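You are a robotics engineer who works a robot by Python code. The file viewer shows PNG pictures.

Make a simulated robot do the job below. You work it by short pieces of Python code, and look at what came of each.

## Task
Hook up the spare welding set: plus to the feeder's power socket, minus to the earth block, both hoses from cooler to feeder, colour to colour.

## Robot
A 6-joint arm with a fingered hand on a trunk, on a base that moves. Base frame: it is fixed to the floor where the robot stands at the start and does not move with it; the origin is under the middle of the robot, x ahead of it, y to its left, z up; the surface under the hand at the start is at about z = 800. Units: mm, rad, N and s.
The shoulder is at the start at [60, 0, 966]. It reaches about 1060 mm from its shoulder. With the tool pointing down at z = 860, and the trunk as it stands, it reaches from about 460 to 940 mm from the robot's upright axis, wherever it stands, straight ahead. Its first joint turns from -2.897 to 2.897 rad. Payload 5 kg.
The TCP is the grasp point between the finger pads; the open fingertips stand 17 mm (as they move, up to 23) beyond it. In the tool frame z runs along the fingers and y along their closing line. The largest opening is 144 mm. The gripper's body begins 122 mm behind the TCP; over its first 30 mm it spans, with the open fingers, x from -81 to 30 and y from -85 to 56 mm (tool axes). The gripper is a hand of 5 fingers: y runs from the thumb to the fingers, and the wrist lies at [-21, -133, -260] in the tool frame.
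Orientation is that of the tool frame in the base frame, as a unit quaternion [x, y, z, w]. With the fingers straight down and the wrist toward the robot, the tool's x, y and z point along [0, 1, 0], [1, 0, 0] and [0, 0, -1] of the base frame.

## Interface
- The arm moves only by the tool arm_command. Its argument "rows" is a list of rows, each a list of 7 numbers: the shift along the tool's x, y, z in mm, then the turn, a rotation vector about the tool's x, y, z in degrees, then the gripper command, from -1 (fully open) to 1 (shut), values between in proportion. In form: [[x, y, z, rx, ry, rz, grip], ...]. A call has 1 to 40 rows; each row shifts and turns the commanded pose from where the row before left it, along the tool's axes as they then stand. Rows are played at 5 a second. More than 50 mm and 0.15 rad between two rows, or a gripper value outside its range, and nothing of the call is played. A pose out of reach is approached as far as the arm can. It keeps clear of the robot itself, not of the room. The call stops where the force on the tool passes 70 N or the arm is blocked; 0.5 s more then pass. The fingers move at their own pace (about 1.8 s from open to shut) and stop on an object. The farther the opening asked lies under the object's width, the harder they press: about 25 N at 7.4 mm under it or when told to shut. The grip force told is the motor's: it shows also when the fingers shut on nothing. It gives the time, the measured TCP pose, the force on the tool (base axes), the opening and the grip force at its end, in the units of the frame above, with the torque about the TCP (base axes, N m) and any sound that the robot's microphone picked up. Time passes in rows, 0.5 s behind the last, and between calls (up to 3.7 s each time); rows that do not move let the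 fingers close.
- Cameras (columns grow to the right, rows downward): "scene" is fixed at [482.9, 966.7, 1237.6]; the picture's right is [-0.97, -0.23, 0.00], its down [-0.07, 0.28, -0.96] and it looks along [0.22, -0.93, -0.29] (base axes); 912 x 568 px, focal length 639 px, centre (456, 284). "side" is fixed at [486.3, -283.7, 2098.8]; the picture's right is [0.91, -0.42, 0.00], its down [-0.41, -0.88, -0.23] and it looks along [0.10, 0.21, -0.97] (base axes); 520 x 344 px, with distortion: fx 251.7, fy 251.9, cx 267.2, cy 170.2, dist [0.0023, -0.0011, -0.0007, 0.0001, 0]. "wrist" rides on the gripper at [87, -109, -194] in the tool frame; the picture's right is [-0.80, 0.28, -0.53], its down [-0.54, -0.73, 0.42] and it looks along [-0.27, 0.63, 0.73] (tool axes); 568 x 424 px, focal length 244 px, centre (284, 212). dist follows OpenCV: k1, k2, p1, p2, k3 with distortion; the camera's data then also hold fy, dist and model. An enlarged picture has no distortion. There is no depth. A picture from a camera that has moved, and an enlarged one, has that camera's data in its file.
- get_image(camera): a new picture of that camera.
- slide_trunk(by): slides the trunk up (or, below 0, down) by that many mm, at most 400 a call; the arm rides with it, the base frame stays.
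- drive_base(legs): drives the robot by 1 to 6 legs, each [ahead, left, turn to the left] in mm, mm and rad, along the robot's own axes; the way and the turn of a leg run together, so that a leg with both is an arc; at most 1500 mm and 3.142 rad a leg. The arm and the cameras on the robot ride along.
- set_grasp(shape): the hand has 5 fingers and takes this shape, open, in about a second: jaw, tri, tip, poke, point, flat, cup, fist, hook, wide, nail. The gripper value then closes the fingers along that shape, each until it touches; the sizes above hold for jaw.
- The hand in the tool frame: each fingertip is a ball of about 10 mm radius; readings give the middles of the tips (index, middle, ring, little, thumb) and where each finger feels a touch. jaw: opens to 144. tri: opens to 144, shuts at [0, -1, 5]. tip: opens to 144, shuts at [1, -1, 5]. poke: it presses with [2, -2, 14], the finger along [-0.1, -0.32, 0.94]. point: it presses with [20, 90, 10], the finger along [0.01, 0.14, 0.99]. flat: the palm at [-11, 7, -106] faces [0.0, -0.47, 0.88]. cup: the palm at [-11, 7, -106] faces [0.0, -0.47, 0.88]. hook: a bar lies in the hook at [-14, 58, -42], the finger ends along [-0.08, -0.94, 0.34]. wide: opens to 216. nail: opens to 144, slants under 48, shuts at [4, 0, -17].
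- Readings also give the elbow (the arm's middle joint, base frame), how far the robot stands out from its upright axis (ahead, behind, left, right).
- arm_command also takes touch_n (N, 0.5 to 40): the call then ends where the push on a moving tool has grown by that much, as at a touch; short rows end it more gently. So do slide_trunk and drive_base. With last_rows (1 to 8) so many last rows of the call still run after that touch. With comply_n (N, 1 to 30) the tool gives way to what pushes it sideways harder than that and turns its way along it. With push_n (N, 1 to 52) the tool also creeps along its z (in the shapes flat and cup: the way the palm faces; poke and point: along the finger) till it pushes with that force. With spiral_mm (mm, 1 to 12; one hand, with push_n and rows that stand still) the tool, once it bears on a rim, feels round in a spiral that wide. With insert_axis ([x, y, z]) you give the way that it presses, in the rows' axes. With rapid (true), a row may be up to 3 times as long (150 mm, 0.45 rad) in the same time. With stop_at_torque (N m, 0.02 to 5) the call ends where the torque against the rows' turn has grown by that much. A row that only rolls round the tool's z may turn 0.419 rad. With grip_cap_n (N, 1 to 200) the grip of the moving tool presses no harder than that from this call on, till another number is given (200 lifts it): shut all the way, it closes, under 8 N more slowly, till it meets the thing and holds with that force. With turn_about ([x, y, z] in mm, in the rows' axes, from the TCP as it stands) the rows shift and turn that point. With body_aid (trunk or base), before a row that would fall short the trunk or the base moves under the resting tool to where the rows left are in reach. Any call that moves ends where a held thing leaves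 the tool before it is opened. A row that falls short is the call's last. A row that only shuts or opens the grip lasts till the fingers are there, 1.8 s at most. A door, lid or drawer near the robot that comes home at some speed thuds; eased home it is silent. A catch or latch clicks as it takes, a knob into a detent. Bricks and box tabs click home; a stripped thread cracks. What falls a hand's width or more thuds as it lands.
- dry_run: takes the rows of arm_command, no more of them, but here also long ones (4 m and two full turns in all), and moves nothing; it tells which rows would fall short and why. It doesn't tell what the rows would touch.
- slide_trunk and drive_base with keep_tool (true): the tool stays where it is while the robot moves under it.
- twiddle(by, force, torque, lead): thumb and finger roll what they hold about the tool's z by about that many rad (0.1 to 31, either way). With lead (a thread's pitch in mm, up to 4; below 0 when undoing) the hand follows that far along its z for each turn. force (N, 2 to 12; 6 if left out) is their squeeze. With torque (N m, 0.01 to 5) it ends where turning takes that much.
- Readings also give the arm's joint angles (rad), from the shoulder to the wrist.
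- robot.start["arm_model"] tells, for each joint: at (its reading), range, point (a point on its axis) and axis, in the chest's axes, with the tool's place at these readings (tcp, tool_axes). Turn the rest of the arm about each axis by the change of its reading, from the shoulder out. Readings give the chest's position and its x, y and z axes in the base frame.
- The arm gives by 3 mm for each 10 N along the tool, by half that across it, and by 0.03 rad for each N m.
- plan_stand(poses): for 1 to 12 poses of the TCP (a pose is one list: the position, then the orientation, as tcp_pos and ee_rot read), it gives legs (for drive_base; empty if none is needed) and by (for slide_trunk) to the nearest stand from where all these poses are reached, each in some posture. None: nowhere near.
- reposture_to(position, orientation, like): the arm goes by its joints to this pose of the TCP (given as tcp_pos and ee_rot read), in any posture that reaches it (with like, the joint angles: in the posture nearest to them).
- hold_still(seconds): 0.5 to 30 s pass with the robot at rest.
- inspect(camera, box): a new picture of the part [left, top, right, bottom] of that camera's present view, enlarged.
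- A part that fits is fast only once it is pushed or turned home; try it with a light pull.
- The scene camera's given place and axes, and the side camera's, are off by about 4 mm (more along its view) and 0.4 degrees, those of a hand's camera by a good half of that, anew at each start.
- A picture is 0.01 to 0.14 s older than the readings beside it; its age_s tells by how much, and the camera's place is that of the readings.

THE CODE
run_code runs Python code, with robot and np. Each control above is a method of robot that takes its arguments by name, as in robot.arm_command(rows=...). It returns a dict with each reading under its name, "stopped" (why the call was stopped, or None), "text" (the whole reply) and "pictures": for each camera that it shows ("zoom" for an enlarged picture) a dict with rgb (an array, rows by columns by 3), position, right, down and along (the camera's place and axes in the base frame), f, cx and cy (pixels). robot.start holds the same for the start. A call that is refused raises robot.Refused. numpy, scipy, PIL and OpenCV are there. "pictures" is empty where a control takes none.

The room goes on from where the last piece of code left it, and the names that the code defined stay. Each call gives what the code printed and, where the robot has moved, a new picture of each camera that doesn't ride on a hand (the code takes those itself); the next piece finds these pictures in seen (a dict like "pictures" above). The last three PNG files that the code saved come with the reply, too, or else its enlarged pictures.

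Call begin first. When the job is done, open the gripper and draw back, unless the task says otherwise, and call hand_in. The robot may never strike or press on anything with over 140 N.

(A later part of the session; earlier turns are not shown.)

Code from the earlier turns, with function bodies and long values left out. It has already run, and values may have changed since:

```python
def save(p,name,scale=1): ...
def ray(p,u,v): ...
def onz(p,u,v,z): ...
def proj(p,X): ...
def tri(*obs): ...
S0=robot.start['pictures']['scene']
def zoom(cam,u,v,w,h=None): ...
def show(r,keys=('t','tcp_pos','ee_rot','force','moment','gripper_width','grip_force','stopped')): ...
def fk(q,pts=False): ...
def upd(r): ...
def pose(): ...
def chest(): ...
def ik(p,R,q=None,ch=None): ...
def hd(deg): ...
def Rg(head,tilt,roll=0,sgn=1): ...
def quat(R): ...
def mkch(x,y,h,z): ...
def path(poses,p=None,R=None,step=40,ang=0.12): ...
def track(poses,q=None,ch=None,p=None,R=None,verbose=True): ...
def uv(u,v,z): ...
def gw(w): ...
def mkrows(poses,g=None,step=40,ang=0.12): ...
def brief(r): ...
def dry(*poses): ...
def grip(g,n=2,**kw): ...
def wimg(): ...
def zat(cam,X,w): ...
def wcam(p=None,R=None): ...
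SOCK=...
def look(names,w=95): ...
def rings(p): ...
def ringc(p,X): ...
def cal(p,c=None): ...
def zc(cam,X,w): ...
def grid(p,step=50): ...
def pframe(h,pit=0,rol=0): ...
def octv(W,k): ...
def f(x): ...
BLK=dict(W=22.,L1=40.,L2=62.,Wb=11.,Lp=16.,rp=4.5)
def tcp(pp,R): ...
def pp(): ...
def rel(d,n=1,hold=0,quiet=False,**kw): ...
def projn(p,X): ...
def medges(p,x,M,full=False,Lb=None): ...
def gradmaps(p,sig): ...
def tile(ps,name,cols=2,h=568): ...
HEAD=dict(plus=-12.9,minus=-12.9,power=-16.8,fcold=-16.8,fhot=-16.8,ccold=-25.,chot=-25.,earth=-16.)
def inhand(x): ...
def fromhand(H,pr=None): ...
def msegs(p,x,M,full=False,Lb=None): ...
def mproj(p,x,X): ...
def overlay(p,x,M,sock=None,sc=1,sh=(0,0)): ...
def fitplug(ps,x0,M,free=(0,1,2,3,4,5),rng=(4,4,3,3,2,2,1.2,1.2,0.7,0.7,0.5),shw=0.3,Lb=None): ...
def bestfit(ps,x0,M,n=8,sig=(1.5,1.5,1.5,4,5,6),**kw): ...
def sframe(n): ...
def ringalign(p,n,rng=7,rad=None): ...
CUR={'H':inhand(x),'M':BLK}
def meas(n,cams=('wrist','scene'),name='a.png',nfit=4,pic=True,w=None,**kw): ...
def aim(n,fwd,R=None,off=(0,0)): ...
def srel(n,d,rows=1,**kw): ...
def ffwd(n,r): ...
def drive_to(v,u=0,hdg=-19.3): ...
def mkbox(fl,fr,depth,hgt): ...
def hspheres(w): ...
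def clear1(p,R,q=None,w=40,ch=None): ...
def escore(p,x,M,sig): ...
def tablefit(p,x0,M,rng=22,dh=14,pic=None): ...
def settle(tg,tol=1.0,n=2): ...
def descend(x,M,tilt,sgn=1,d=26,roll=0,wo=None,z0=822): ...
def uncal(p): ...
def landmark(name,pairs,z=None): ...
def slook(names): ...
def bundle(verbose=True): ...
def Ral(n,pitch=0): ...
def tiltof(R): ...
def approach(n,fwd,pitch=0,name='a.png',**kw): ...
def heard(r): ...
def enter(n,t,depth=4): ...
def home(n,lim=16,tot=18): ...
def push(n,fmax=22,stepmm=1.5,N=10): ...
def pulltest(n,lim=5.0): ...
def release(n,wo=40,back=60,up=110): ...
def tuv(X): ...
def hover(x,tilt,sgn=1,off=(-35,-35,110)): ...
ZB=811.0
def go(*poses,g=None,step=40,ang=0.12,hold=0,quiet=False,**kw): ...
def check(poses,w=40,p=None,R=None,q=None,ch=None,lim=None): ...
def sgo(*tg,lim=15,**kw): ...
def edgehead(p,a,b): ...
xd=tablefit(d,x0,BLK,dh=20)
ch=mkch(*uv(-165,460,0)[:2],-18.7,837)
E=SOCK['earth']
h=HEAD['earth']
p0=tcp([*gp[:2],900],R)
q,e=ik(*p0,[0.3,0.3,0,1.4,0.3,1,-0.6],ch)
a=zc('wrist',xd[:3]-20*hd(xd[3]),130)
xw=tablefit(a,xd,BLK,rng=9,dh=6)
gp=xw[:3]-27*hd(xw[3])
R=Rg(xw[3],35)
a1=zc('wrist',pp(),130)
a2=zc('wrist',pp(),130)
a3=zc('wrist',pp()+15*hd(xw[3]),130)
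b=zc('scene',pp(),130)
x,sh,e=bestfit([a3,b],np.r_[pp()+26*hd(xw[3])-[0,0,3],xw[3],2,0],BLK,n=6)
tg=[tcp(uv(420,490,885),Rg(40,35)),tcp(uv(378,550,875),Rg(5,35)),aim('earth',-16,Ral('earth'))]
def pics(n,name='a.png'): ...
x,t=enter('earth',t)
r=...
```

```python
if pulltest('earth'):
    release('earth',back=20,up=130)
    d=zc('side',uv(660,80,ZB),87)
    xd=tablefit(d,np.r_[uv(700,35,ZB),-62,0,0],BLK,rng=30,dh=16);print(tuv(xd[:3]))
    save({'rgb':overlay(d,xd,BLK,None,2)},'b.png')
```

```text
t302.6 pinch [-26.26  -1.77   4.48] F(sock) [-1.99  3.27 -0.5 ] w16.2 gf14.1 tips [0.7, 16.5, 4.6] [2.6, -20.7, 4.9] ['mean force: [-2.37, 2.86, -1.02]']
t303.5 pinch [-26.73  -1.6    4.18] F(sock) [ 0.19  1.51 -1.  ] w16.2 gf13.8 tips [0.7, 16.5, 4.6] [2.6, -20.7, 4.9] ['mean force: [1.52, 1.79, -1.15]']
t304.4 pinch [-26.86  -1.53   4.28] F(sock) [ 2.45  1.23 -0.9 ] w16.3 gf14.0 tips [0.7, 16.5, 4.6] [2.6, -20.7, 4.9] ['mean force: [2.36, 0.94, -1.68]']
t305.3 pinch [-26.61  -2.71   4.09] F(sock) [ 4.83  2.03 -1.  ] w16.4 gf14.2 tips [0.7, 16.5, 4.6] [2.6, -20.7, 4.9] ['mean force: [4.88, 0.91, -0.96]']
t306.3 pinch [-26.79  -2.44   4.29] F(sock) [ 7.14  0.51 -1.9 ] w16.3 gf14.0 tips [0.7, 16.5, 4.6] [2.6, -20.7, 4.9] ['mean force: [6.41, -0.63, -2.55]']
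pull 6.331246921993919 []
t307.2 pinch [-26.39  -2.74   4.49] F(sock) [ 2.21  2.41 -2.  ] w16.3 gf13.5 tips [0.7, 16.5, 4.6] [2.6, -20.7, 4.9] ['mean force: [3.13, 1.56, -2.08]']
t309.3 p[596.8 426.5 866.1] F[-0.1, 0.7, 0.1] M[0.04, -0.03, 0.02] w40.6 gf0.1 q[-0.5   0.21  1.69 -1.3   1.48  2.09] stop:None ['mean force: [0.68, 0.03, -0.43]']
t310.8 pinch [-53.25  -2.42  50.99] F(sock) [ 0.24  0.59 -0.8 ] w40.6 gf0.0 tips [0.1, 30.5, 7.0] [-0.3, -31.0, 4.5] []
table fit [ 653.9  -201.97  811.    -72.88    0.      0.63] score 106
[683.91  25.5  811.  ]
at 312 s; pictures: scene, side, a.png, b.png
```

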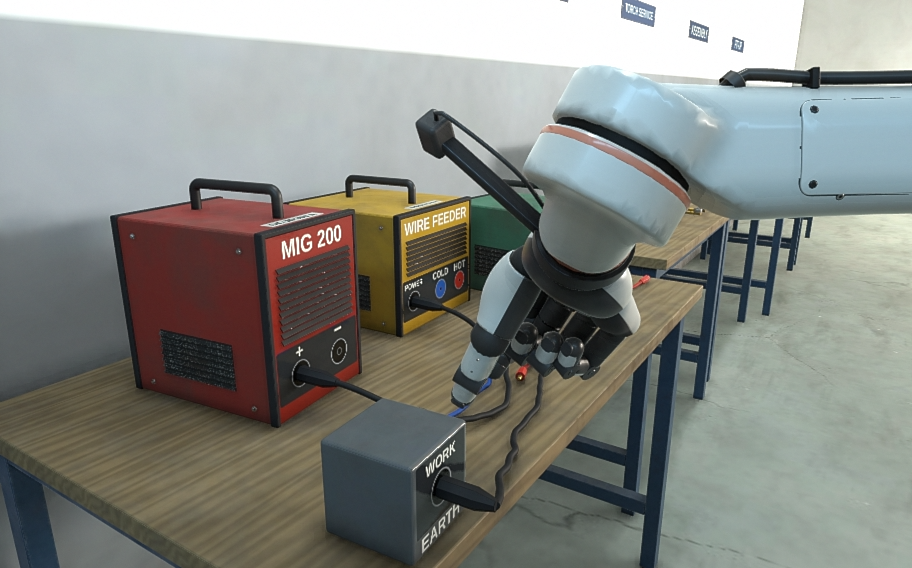

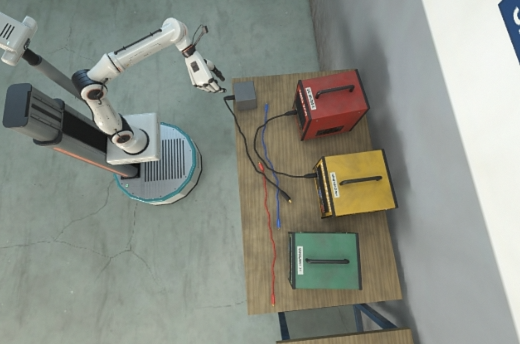

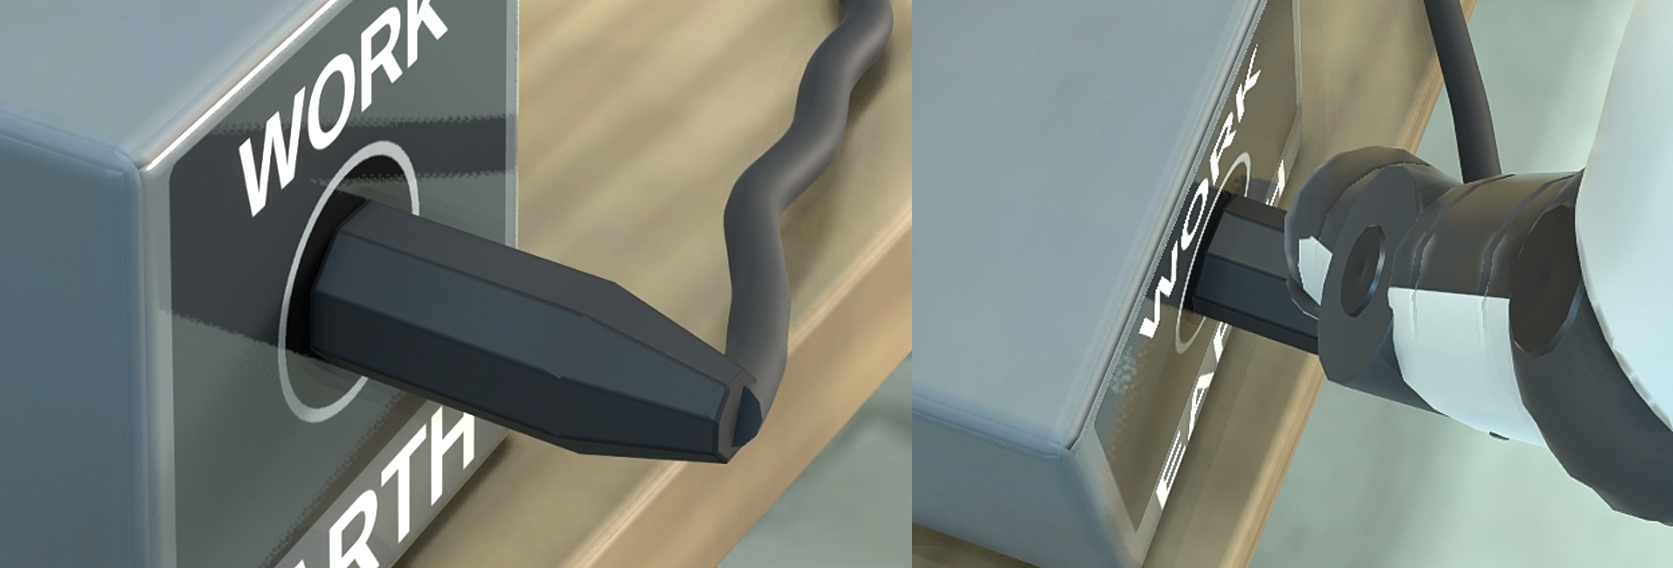

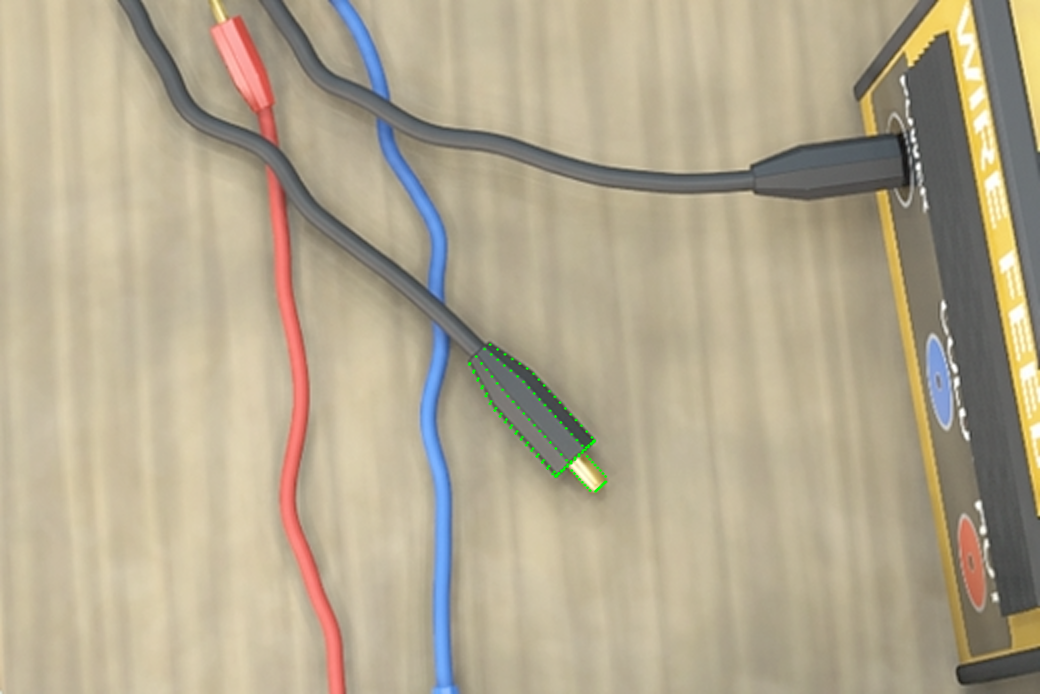

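```python
gp=xd[:3]-28*hd(xd[3]);R=Rg(xd[3],35);S=SOCK['minus'];h=HEAD['minus']
for u0,v0 in [(0,380),(0,450),(40,450),(40,520)]:
    ch=mkch(*uv(u0,v0,0)[:2],-18.9,837)
    p0=(uv(620,300,1000),Rg(-16,30));q,e=ik(*p0,[-0.2,0.1,0,1.6,-1.2,1.3,1.7],ch)
    print(u0,v0)
    q=check([tcp([*gp[:2],920],R),tcp([*gp[:2],815],R)],36,*p0,q,ch)
    q=check([tcp([*gp[:2],900],R),tcp(uv(680,200,910),Rg(-35,35)),tcp(S-75*hd(h),Rg(h,32)),tcp(S-27*hd(h),Rg(h,30))],22,*tcp([*gp[:2],815],R),q,ch)
```

```text
0 380
q [ 0.19  0.57  1.33 -1.39  1.72  2.22] maxdq 0.13 ikerr 0.0 min|j6| 1.41 minj2 -0.08 {'table': (25, 'pip')}
q [-0.23  0.3   1.57 -1.19  1.21  1.91] maxdq 0.12 ikerr 0.0 min|j6| 1.16 minj2 0.12 {'mig': (13, 'idx'), 'table': (53, 'pip')}
0 450
q [ 0.3   0.62  1.25 -1.37  1.64  2.16] maxdq 0.15 ikerr 0.0 min|j6| 1.27 minj2 -0.08 {'table': (25, 'pip')}
q [-0.1   0.27  1.62 -1.14  1.09  1.87] maxdq 0.14 ikerr 0.0 min|j6| 1.02 minj2 0.11 {'mig': (13, 'idx'), 'table': (53, 'pip')}
40 450
q [ 0.32  0.51  1.43 -1.36  1.57  2.23] maxdq 0.13 ikerr 0.0 min|j6| 1.27 minj2 -0.19 {'table': (25, 'pip')}
q [-0.11  0.16  1.76 -1.15  1.08  1.91] maxdq 0.12 ikerr 0.0 min|j6| 1.02 minj2 0.00 {'mig': (13, 'idx'), 'table': (53, 'pip')}
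40 520
q [ 0.43  0.58  1.31 -1.34  1.5   2.16] maxdq 0.15 ikerr 0.0 min|j6| 1.13 minj2 -0.15 {'table': (25, 'pip')}
q [ 0.03  0.15  1.77 -1.09  0.95  1.83] maxdq 0.14 ikerr 0.0 min|j6| 0.88 minj2 0.01 {'mig': (13, 'idx'), 'table': (53, 'pip')}
at 312 s; pictures: none, as the robot has not moved
```

```python
sgo((uv(400,520,1010),Rg(-16,25)),quiet=True)
drive_to(420,0)
sgo((uv(620,300,1000),Rg(-30,30)),hover(xd,35,1,(-80,-15,100)),hold=3,quiet=True)
a=zc('wrist',xd[:3]-20*hd(xd[3]),130);xw=tablefit(a,xd,BLK,rng=9,dh=6)
gp=xw[:3]-29*hd(xw[3]);R=Rg(xw[3],35)
check([tcp([*gp[:2],865],R),tcp([*gp[:2],815],R)],34,lim=15)
descend(xw,BLK,35,1,29,wo=36)
a1=zc('wrist',pp(),130)
r=grip(1.0,n=5,grip_cap_n=14)
a2=zc('wrist',pp(),130)
r=rel([0,0,45],n=5,hold=2);print(r['fingertips'])
a3=zc('wrist',pp()+15*hd(xw[3]),130);b=zc('scene',pp(),130)
tile([overlay(a,xw,BLK),a1,a2,a3,b],'a.png',cols=3,h=424)
```

```text
q [-0.35  0.08  1.46 -1.28  1.74  1.52] maxdq 0.07 ikerr 0.0 min|j6| 1.74 minj2 0.08 {}
t314.8 p[ 759.6  217.8 1012.5] F[-1.0, -0.4, -0.9] M[-0.03, 0.0, 0.03] w40.7 gf0.0 q[-0.35  0.08  1.46 -1.28  1.74  1.52] stop:None []
[139.6, 392.3, -0.328]
q [ 0.21  0.39  1.36 -1.43  1.83  2.04] maxdq 0.07 ikerr 0.0 min|j6| 1.58 minj2 -0.03 {}
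table fit [ 655.67 -202.06  811.    -73.33    0.      1.96] score 114
q [ 0.25  0.6   1.29 -1.38  1.69  2.19] maxdq 0.06 ikerr 0.0 min|j6| 1.69 minj2 0.45 {'table': (25, 'pip')}
down: pinch-gp [ 0.45  1.26 14.51] [] [0.9, 0.7, 0.5] True
t328.1 p[ 646.8 -171.   818.4] F[1.1, -1.1, -0.3] M[-0.01, -0.01, 0.01] w19.4 gf13.4 q[ 0.24  0.6   1.29 -1.39  1.7   2.19] stop:None ['mean force: [-0.04, -0.09, 0.04]', 'touch: [[-0.6, 12.8, 4.8], -, -, -, [0.6, -8.5, 3.8]]']
t329.7 p[ 646.1 -170.5  862.5] F[-0.1, 0.1, -1.2] M[0.02, 0.01, -0.03] w19.0 gf13.7 q[ 0.24  0.57  1.22 -1.41  1.78  2.08] stop:None ['mean force: [-0.33, 0.42, -0.61]', 'touch: [[1.0, 12.9, 4.9], -, -, -, [1.6, -9.8, 3.7]]']
[[0.7, 20.6, 5.2], [-11.8, -4.3, -84.3], [-36.4, -6.1, -92.4], [-52.3, -7.9, -100.0], [1.1, -18.7, 3.8]]
at 330 s; pictures: scene, side, a.png
```

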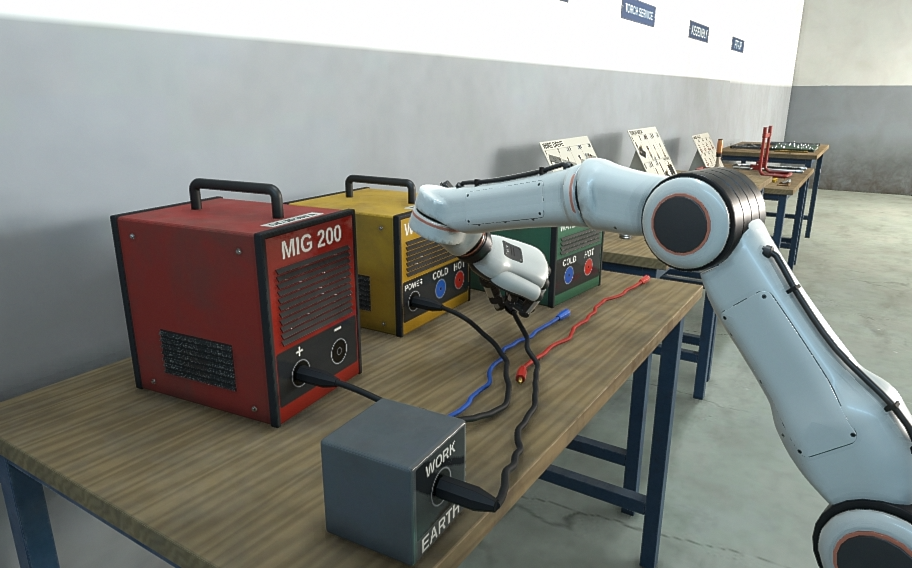

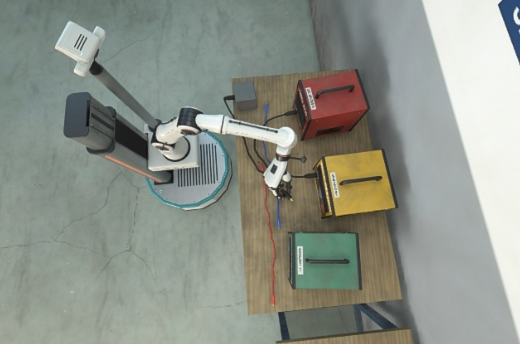

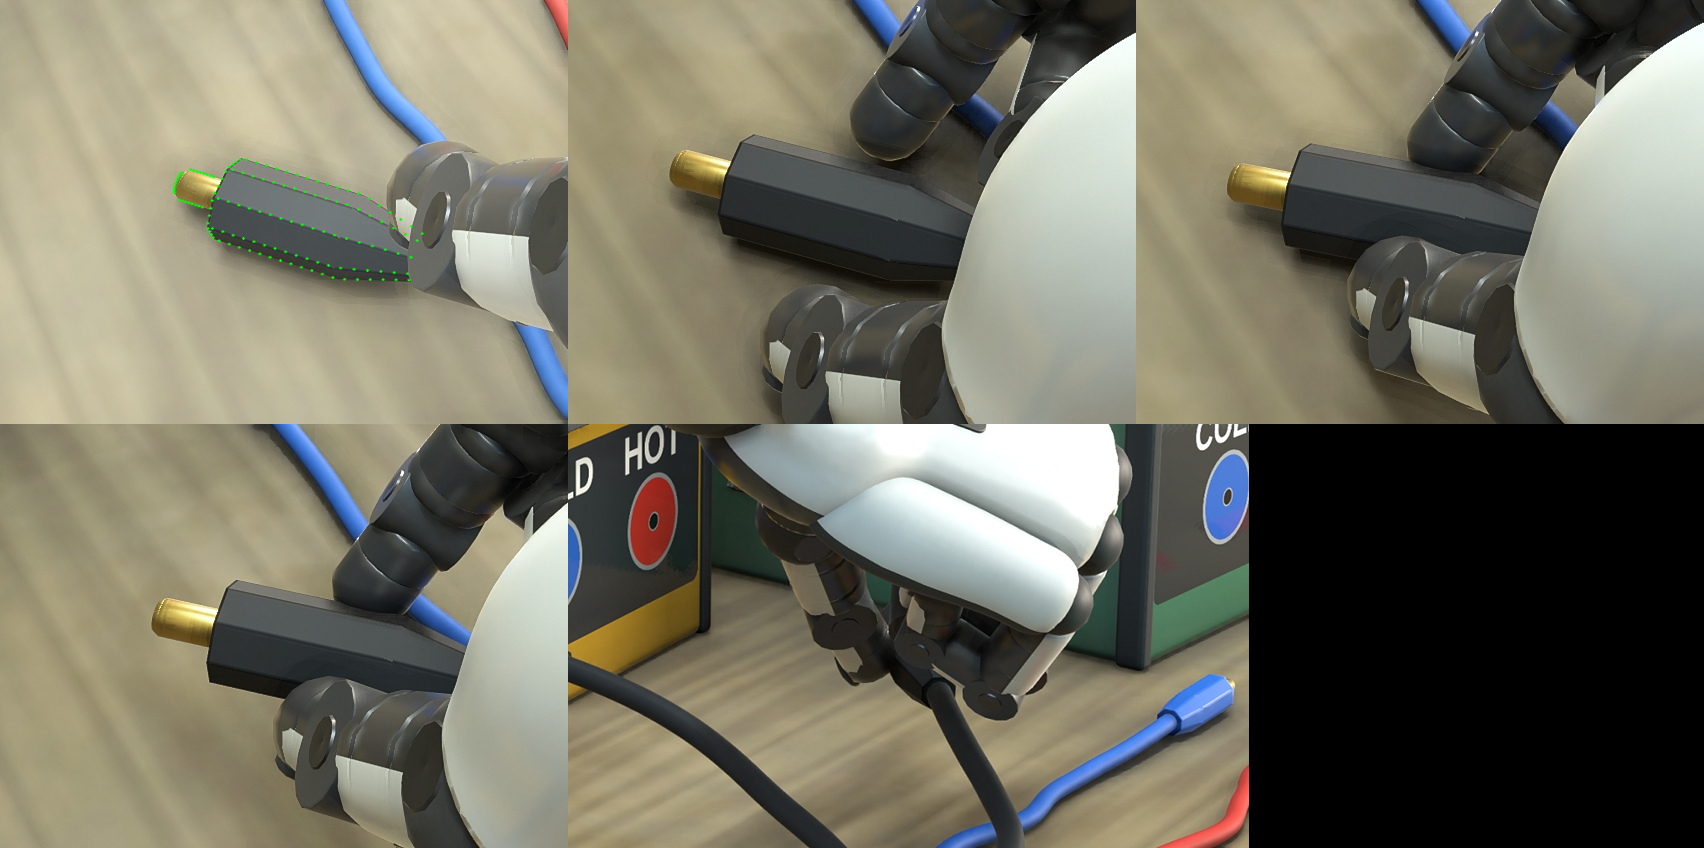

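```python
x,sh,e=bestfit([a3],np.r_[pp()+31*hd(xw[3])-[0,0,3],xw[3],2,0],BLK,n=6,free=(0,1,3,4,5));print(x,e,pp());CUR.update(H=inhand(x),M=BLK)
sgo(tcp(uv(675,60,905),Rg(-60,35)),tcp(uv(685,200,910),Rg(-25,35)),tcp(uv(695,330,890),Rg(-10,35)),aim('minus',-25,Rg(HEAD['minus'],32)),step=12,ang=0.06,hold=2)
x,t=meas('minus',nfit=8,sig=(2,2,2,5,8,6))
```

```text
[ 656.63 -202.31  855.8   -69.04    3.99    1.3 ] 97.47137598654592 [ 647.55 -173.66  858.8 ]
q [-0.17  0.14  1.79 -1.19  1.1   1.99] maxdq 0.12 ikerr 0.0 min|j6| 0.91 minj2 0.01 {'mig': (56, 'idx')}
t337.5 p[794.9 129.7 866.8] F[0.1, -0.4, -0.4] M[-0.01, -0.02, 0.02] w19.3 gf13.6 q[-0.17  0.13  1.79 -1.19  1.09  1.98] stop:None ['mean force: [0.37, -0.11, -0.65]', 'touch: [[1.2, 12.3, 5.2], -, -, -, [2.1, -10.5, 3.7]]']
tip(fwd,left,up) [-23.43  -0.06   3.83] dyaw 3.6 pitch 4.1 roll -41.4 | pinch [-72.15  -1.3    4.21] | sh [ 0.14 -0.02] score 177 rings [array([-0.7, -0. , 19.3, 62. ]), array([-0.3, -0. , 19.3, 67.1])]
at 338 s; pictures: scene, side, a.png
```

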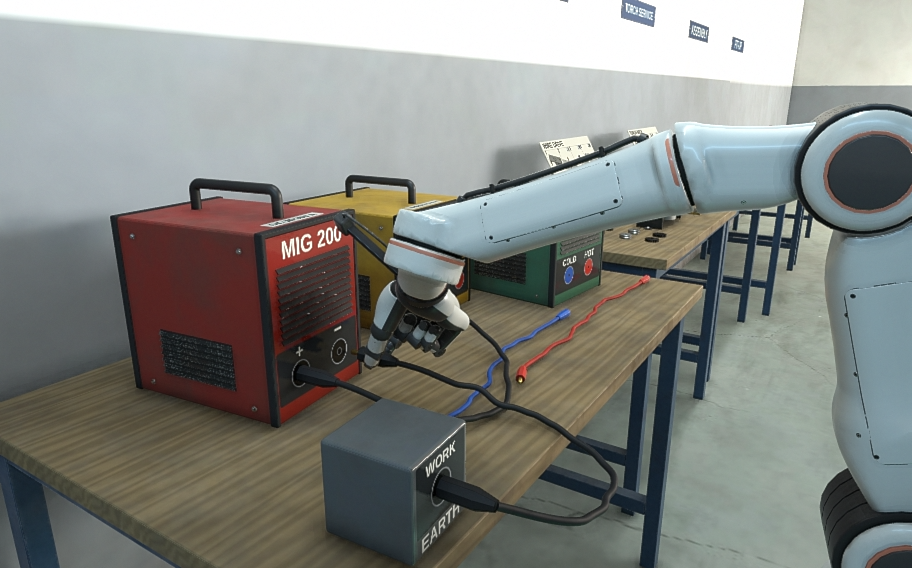

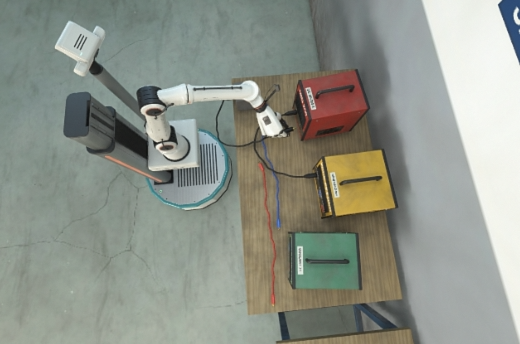

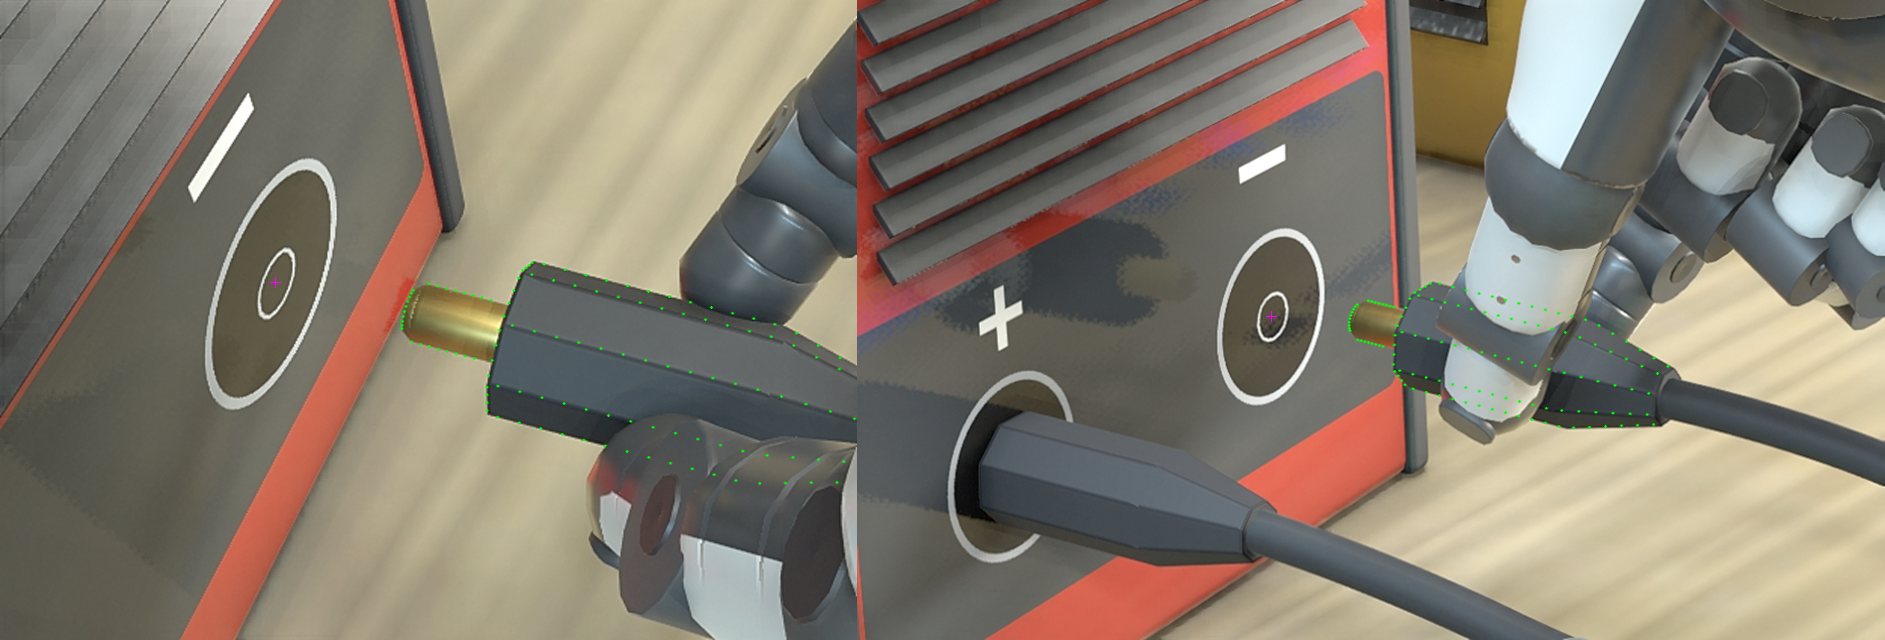

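```python
check([aim('minus',17,Ral('minus'))],22,lim=8)
x,t=approach('minus',-6,pic=False)
if abs(x[4])>2.5 or abs(x[3]-HEAD['minus'])>2.5: x,t=approach('minus',-6,pic=False)
x,t=enter('minus',t)
if t[0]>2 and np.hypot(*t[1:])<1.5:
    r=srel('minus',[16-t[0]-1,0,0],8,touch_n=13)
    ok=bool(heard(r)) or push('minus');print(ok)
pics('minus')
```

```text
q [-0.18  0.31  1.55 -1.18  1.27  1.85] maxdq 0.13 ikerr 0.0 min|j6| 1.17 minj2 0.22 {'mig': (17, 'cam')}
tilt 28.0 tip(fwd,left,up) [-5.69  0.11  1.32] dyaw 0.3 pitch 1.3 roll -42.0 | pinch [-54.16   0.76   4.18] | sh [ 0.03 -0.02] score 164 rings [array([-1. , -0.3, 19.3, 49.4]), array([-0.3, -0. , 19.3, 62. ])]
t339.3 pinch [-50.48   2.22   2.69] F(sock) [-0.18 -0.55 -0.6 ] w19.6 gf13.7 tips [0.7, 20.6, 5.2] [1.1, -18.7, 3.8] []
t340.9 pinch [-44.69   1.1    1.98] F(sock) [-1.29 -1.53 -0.8 ] w18.7 gf14.2 tips [0.7, 20.6, 5.2] [1.1, -18.7, 3.8] []
tip(fwd,left,up) [ 3.51  0.03 -0.08] dyaw 0.1 pitch 2.2 roll -42.7 | pinch [-44.69   1.1    1.98] | sh [ 0.24 -0.07] score 148 rings [array([-0.5, -2. , 19.3, 36.6]), array([-0.3, -0. , 19.3, 52.3])]
t342.9 pinch [-36.12   2.17   3.48] F(sock) [-10.7   -1.66  -0.4 ] w19.2 gf13.8 tips [0.7, 20.6, 5.2] [-0.5, -18.5, 4.5] []
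t343.7 pinch [-36.08   1.15   4.28] F(sock) [-12.57  -2.    -1.3 ] w19.7 gf13.7 tips [0.7, 20.6, 5.2] [-1.2, -18.1, 4.5] ['mean force: [-12.97, 2.07, 0.04]']
t344.4 pinch [-33.85   1.67   3.17] F(sock) [-16.18   0.25  -0.4 ] w20.6 gf14.1 tips [0.7, 20.6, 5.2] [0.1, -18.4, 4.1] ['mean force: [-15.09, 2.79, 0.17]']
t345.1 pinch [-31.01   1.39   1.98] F(sock) [-12.14  -0.77  -0.2 ] w20.7 gf13.6 tips [0.7, 20.6, 5.2] [0.1, -18.4, 4.1] ['mean force: [-13.19, 2.08, 1.21]', 'heard: snap']
True
at 345 s; pictures: scene, side, a.png
```

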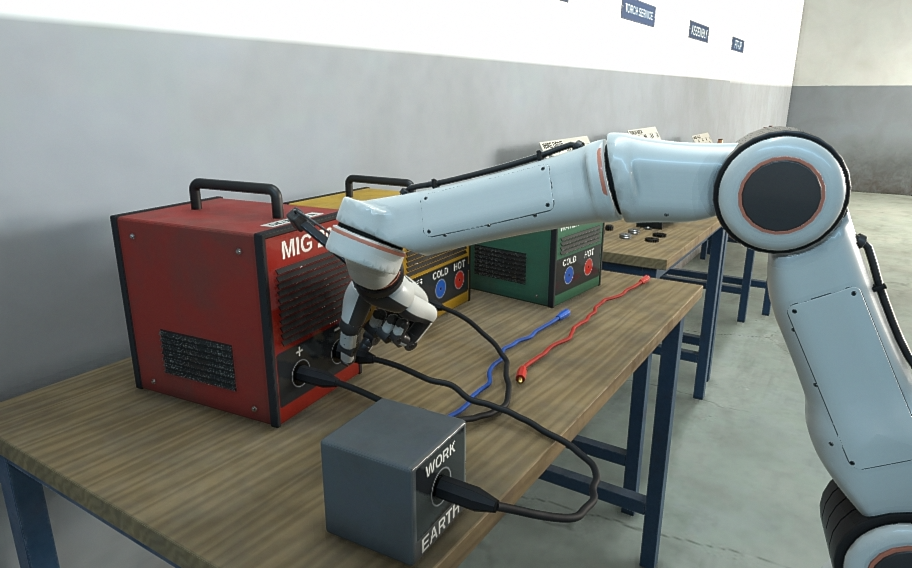

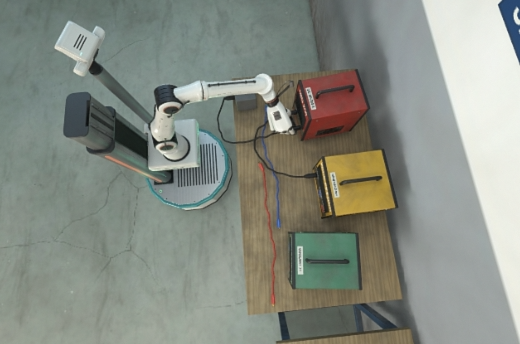

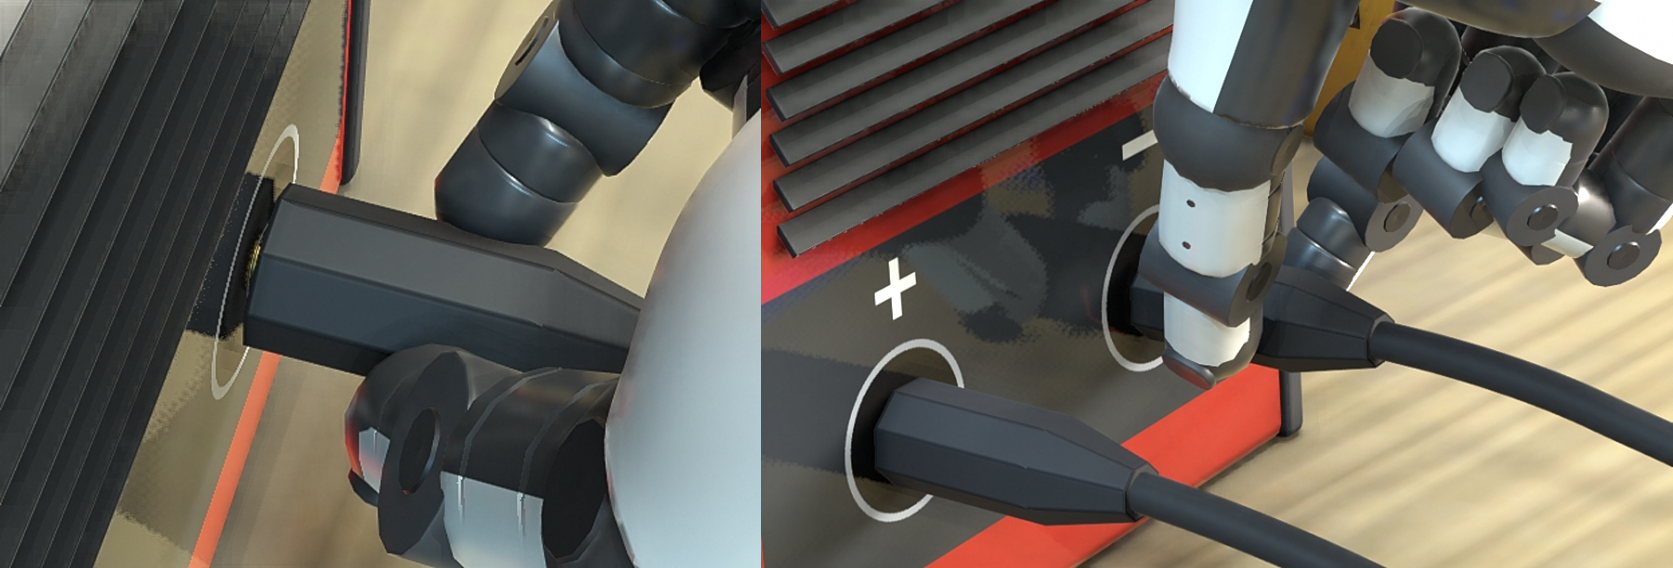

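```python
r=srel('minus',[2.5,0,0],2,hold=3);pics('minus','b.png')
if pulltest('minus'): release('minus')
```

```text
t346.3 pinch [-31.05   1.5    2.26] F(sock) [-14.53  -0.19   0.3 ] w20.6 gf13.7 tips [0.7, 20.6, 5.2] [0.1, -18.4, 4.1] ['mean force: [-13.22, 2.51, 0.43]']
t347.4 pinch [-31.13   1.89   4.97] F(sock) [-5.87  0.07 -0.6 ] w20.6 gf14.2 tips [0.7, 20.6, 5.2] [1.2, -18.1, 4.0] ['mean force: [-5.74, 1.26, -0.45]']
t348.3 pinch [-31.54   1.9    4.88] F(sock) [-2.77 -0.03 -0.4 ] w20.6 gf13.9 tips [0.7, 20.6, 5.2] [1.5, -18.2, 3.5] ['mean force: [-2.81, 0.32, -0.36]']
t349.2 pinch [-31.82   1.32   3.38] F(sock) [-2.33 -0.13  0.  ] w20.6 gf14.1 tips [0.7, 20.6, 5.2] [1.5, -18.2, 3.5] ['mean force: [-1.67, 0.05, -0.49]']
t350.1 pinch [-32.41   1.7    3.38] F(sock) [ 2.61 -0.63  0.  ] w20.0 gf13.9 tips [0.7, 20.6, 5.2] [1.5, -18.2, 3.5] ['mean force: [1.97, -0.77, -0.22]']
t351.0 pinch [-32.27   2.86   3.58] F(sock) [ 5.73  0.1  -1.  ] w19.2 gf14.3 tips [0.7, 20.6, 5.2] [1.5, -18.2, 3.5] ['mean force: [5.85, -1.76, -0.38]']
pull 6.09650292124404 []
t352.1 pinch [-31.71   2.68   3.38] F(sock) [3.06 0.09 0.1 ] w19.0 gf13.7 tips [0.7, 20.6, 5.2] [1.5, -18.2, 3.5] ['mean force: [2.29, -0.41, 0.55]']
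t354.0 p[833.7 124.5 865.8] F[0.2, 0.8, -0.2] M[0.0, 0.02, 0.02] w42.0 gf0.1 q[-0.18  0.3   1.55 -1.19  1.27  1.86] stop:None ['mean force: [0.55, -0.07, 0.2]']
t355.5 pinch [-58.53   2.8   48.18] F(sock) [ 0.29  0.07 -0.3 ] w42.0 gf0.1 tips [0.5, 30.8, 5.9] [0.7, -31.4, 3.9] []
at 356 s; pictures: scene, side, b.png, a.png
```

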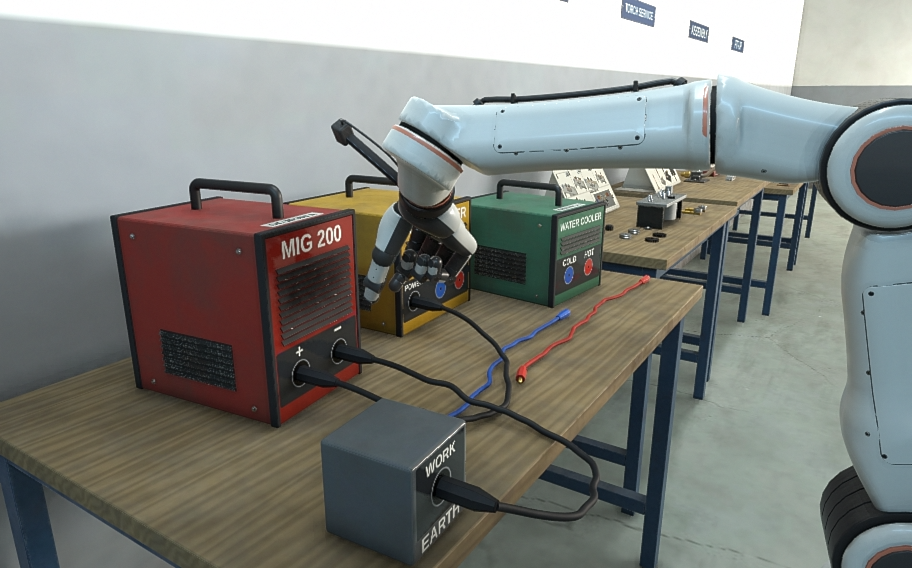

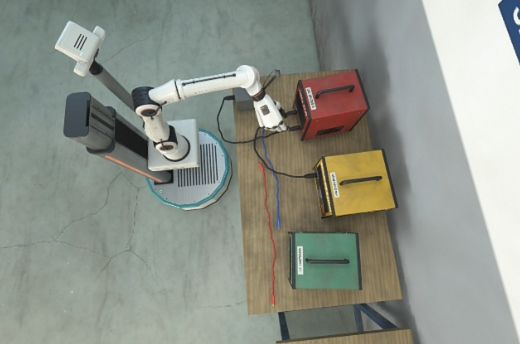

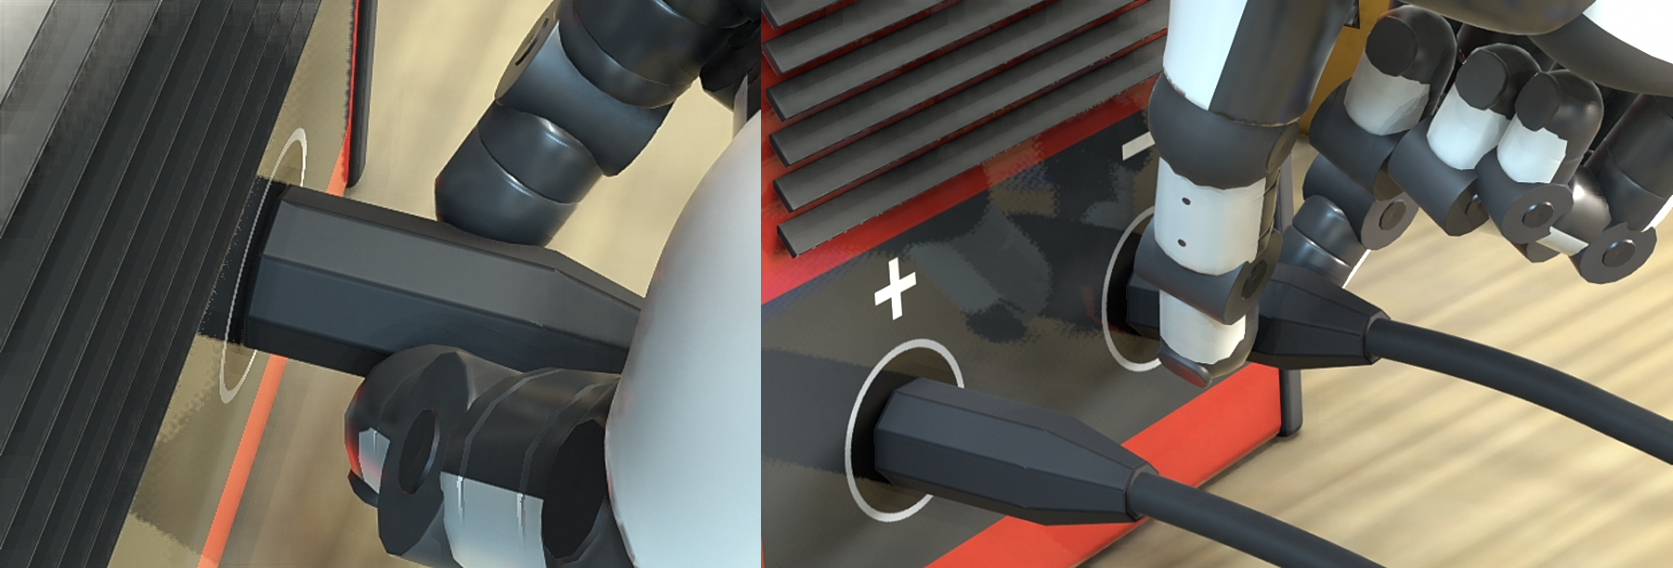

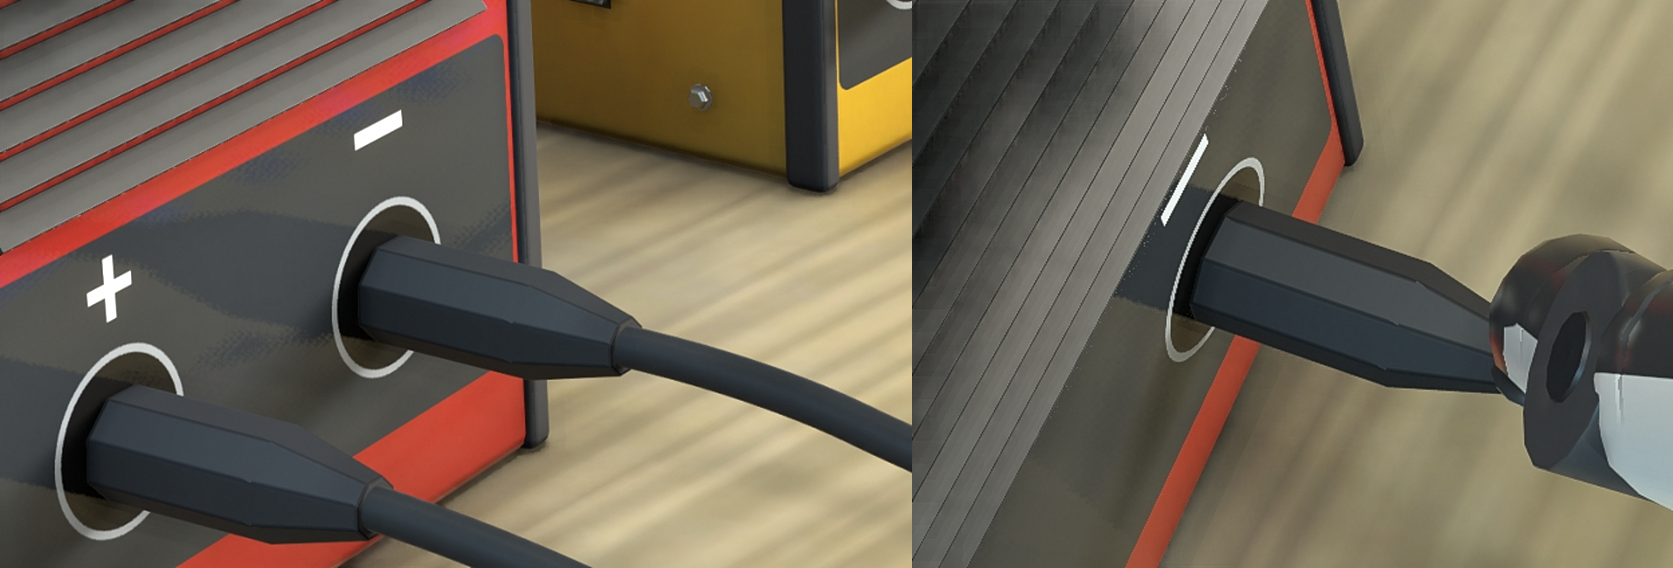

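```python
sgo((uv(600,330,1010),Rg(20,25)),quiet=True)
drive_to(-60,-40)
ims=[]
for pos,hh,tl in [(uv(520,-130,990),20,25),(uv(520,-250,920),-25,30),(uv(500,-300,950),30,15),(uv(500,-370,960),70,0)]:
    sgo((pos,Rg(hh,tl)),hold=3,quiet=True);slook(['ccold','chot','fhot'])
    ims.append(zc('wrist',uv(550,-410,808),95))
bundle()
for n in ['ccold','chot']: HEAD[n]=float(np.degrees(np.arctan2(*(SOCK['ccold']-SOCK['chot'])[1::-1]))-90)
print(HEAD)
tile(ims,'a.png');RI=ims
```

```text
q [ 0.19 -0.25  1.8  -0.44  0.99  0.66] maxdq 0.34 ikerr 0.0 min|j6| 0.99 minj2 -0.25 {}
t361.4 p[ 478.  -320.  1011.6] F[0.0, 0.0, 0.3] M[-0.02, -0.04, 0.01] w41.8 gf0.0 q[ 0.18 -0.24  1.79 -0.45  1.    0.66] stop:None []
[-62.4, -43.0, -0.332]
q [ 0.16 -0.36  1.95 -0.47  0.96  0.71] maxdq 0.08 ikerr 0.0 min|j6| 0.96 minj2 -0.36 {}
ccold [-1.33 -2.27]; fhot [-0.23 -2.43]; 
q [ 0.12 -0.22  2.02 -1.11  1.15  1.76] maxdq 0.21 ikerr 0.0 min|j6| 0.95 minj2 -0.36 {}
ccold [-3.25  1.57]; chot [-3.05  1.54]; 
q [ 0.6  -0.17  1.83 -0.06  0.95 -0.13] maxdq 0.32 ikerr 0.0 min|j6| 0.82 minj2 -0.28 {}
ccold [-2.26 -0.5 ]; chot [-2.77 -0.32]; 
q [ 0.76  0.08  1.5   0.11  1.29 -1.22] maxdq 0.25 ikerr 0.0 min|j6| 0.99 minj2 -0.12 {}
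ccold [-0.51 -2.07]; chot [-1.03 -2.47]; 
plus [888.54 202.26 858.58] wr0.9 wr1.2 wr0.3 wr0.2 wr0.9 wr1.8 wr1.5 sc0.1
minus [868.46 114.5  858.54] wr1.1 wr1.0 wr0.4 wr0.3 wr0.8 wr0.2 wr1.7 sc0.0
power [ 828.13 -149.69  858.45] wr1.0 wr0.6 wr0.3 sc0.0 wr0.0 wr0.9
fcold [ 799.76 -240.24  858.44] wr1.2 wr0.6 wr0.5 wr0.1 sc0.0 wr1.0
fhot [ 777.32 -312.11  858.47] wr0.5 wr0.5 sc0.1 wr1.0 wr1.7
ccold [ 552.94 -402.94  858.63] wr0.7 sc0.0 wr2.1 wr0.9 wr0.5 wr0.3
chot [ 514.16 -483.76  858.62] sc0.1 wr0.7 wr0.5 wr0.5
earth [627.19 420.65 859.28] sc0.1 wr0.6 wr0.6 wr0.2 wr0.8
L1 [ 745.65 -142.09  810.44] wr1.0 sc0.1 si0.0
L2 [590.33 260.55 810.37] wr0.5 sc0.1
{'wrist': array([-0.83, -2.72, -0.99, -0.04, -0.19, -0.02]), 'scene': array([-1.4 , -1.95,  7.56,  0.09, -0.1 , -0.13]), 'side': array([ 1.14,  0.57, -0.18, -0.11,  0.24,  0.  ])}
{'plus': -13.07605745694002, 'minus': -13.07605745694002, 'power': -17.507149225799495, 'fcold': -17.507149225799495, 'fhot': -17.507149225799495, 'ccold': -25.63645198771134, 'chot': -25.63645198771134, 'earth': -16.2}
at 369 s; pictures: scene, side, a.png
```

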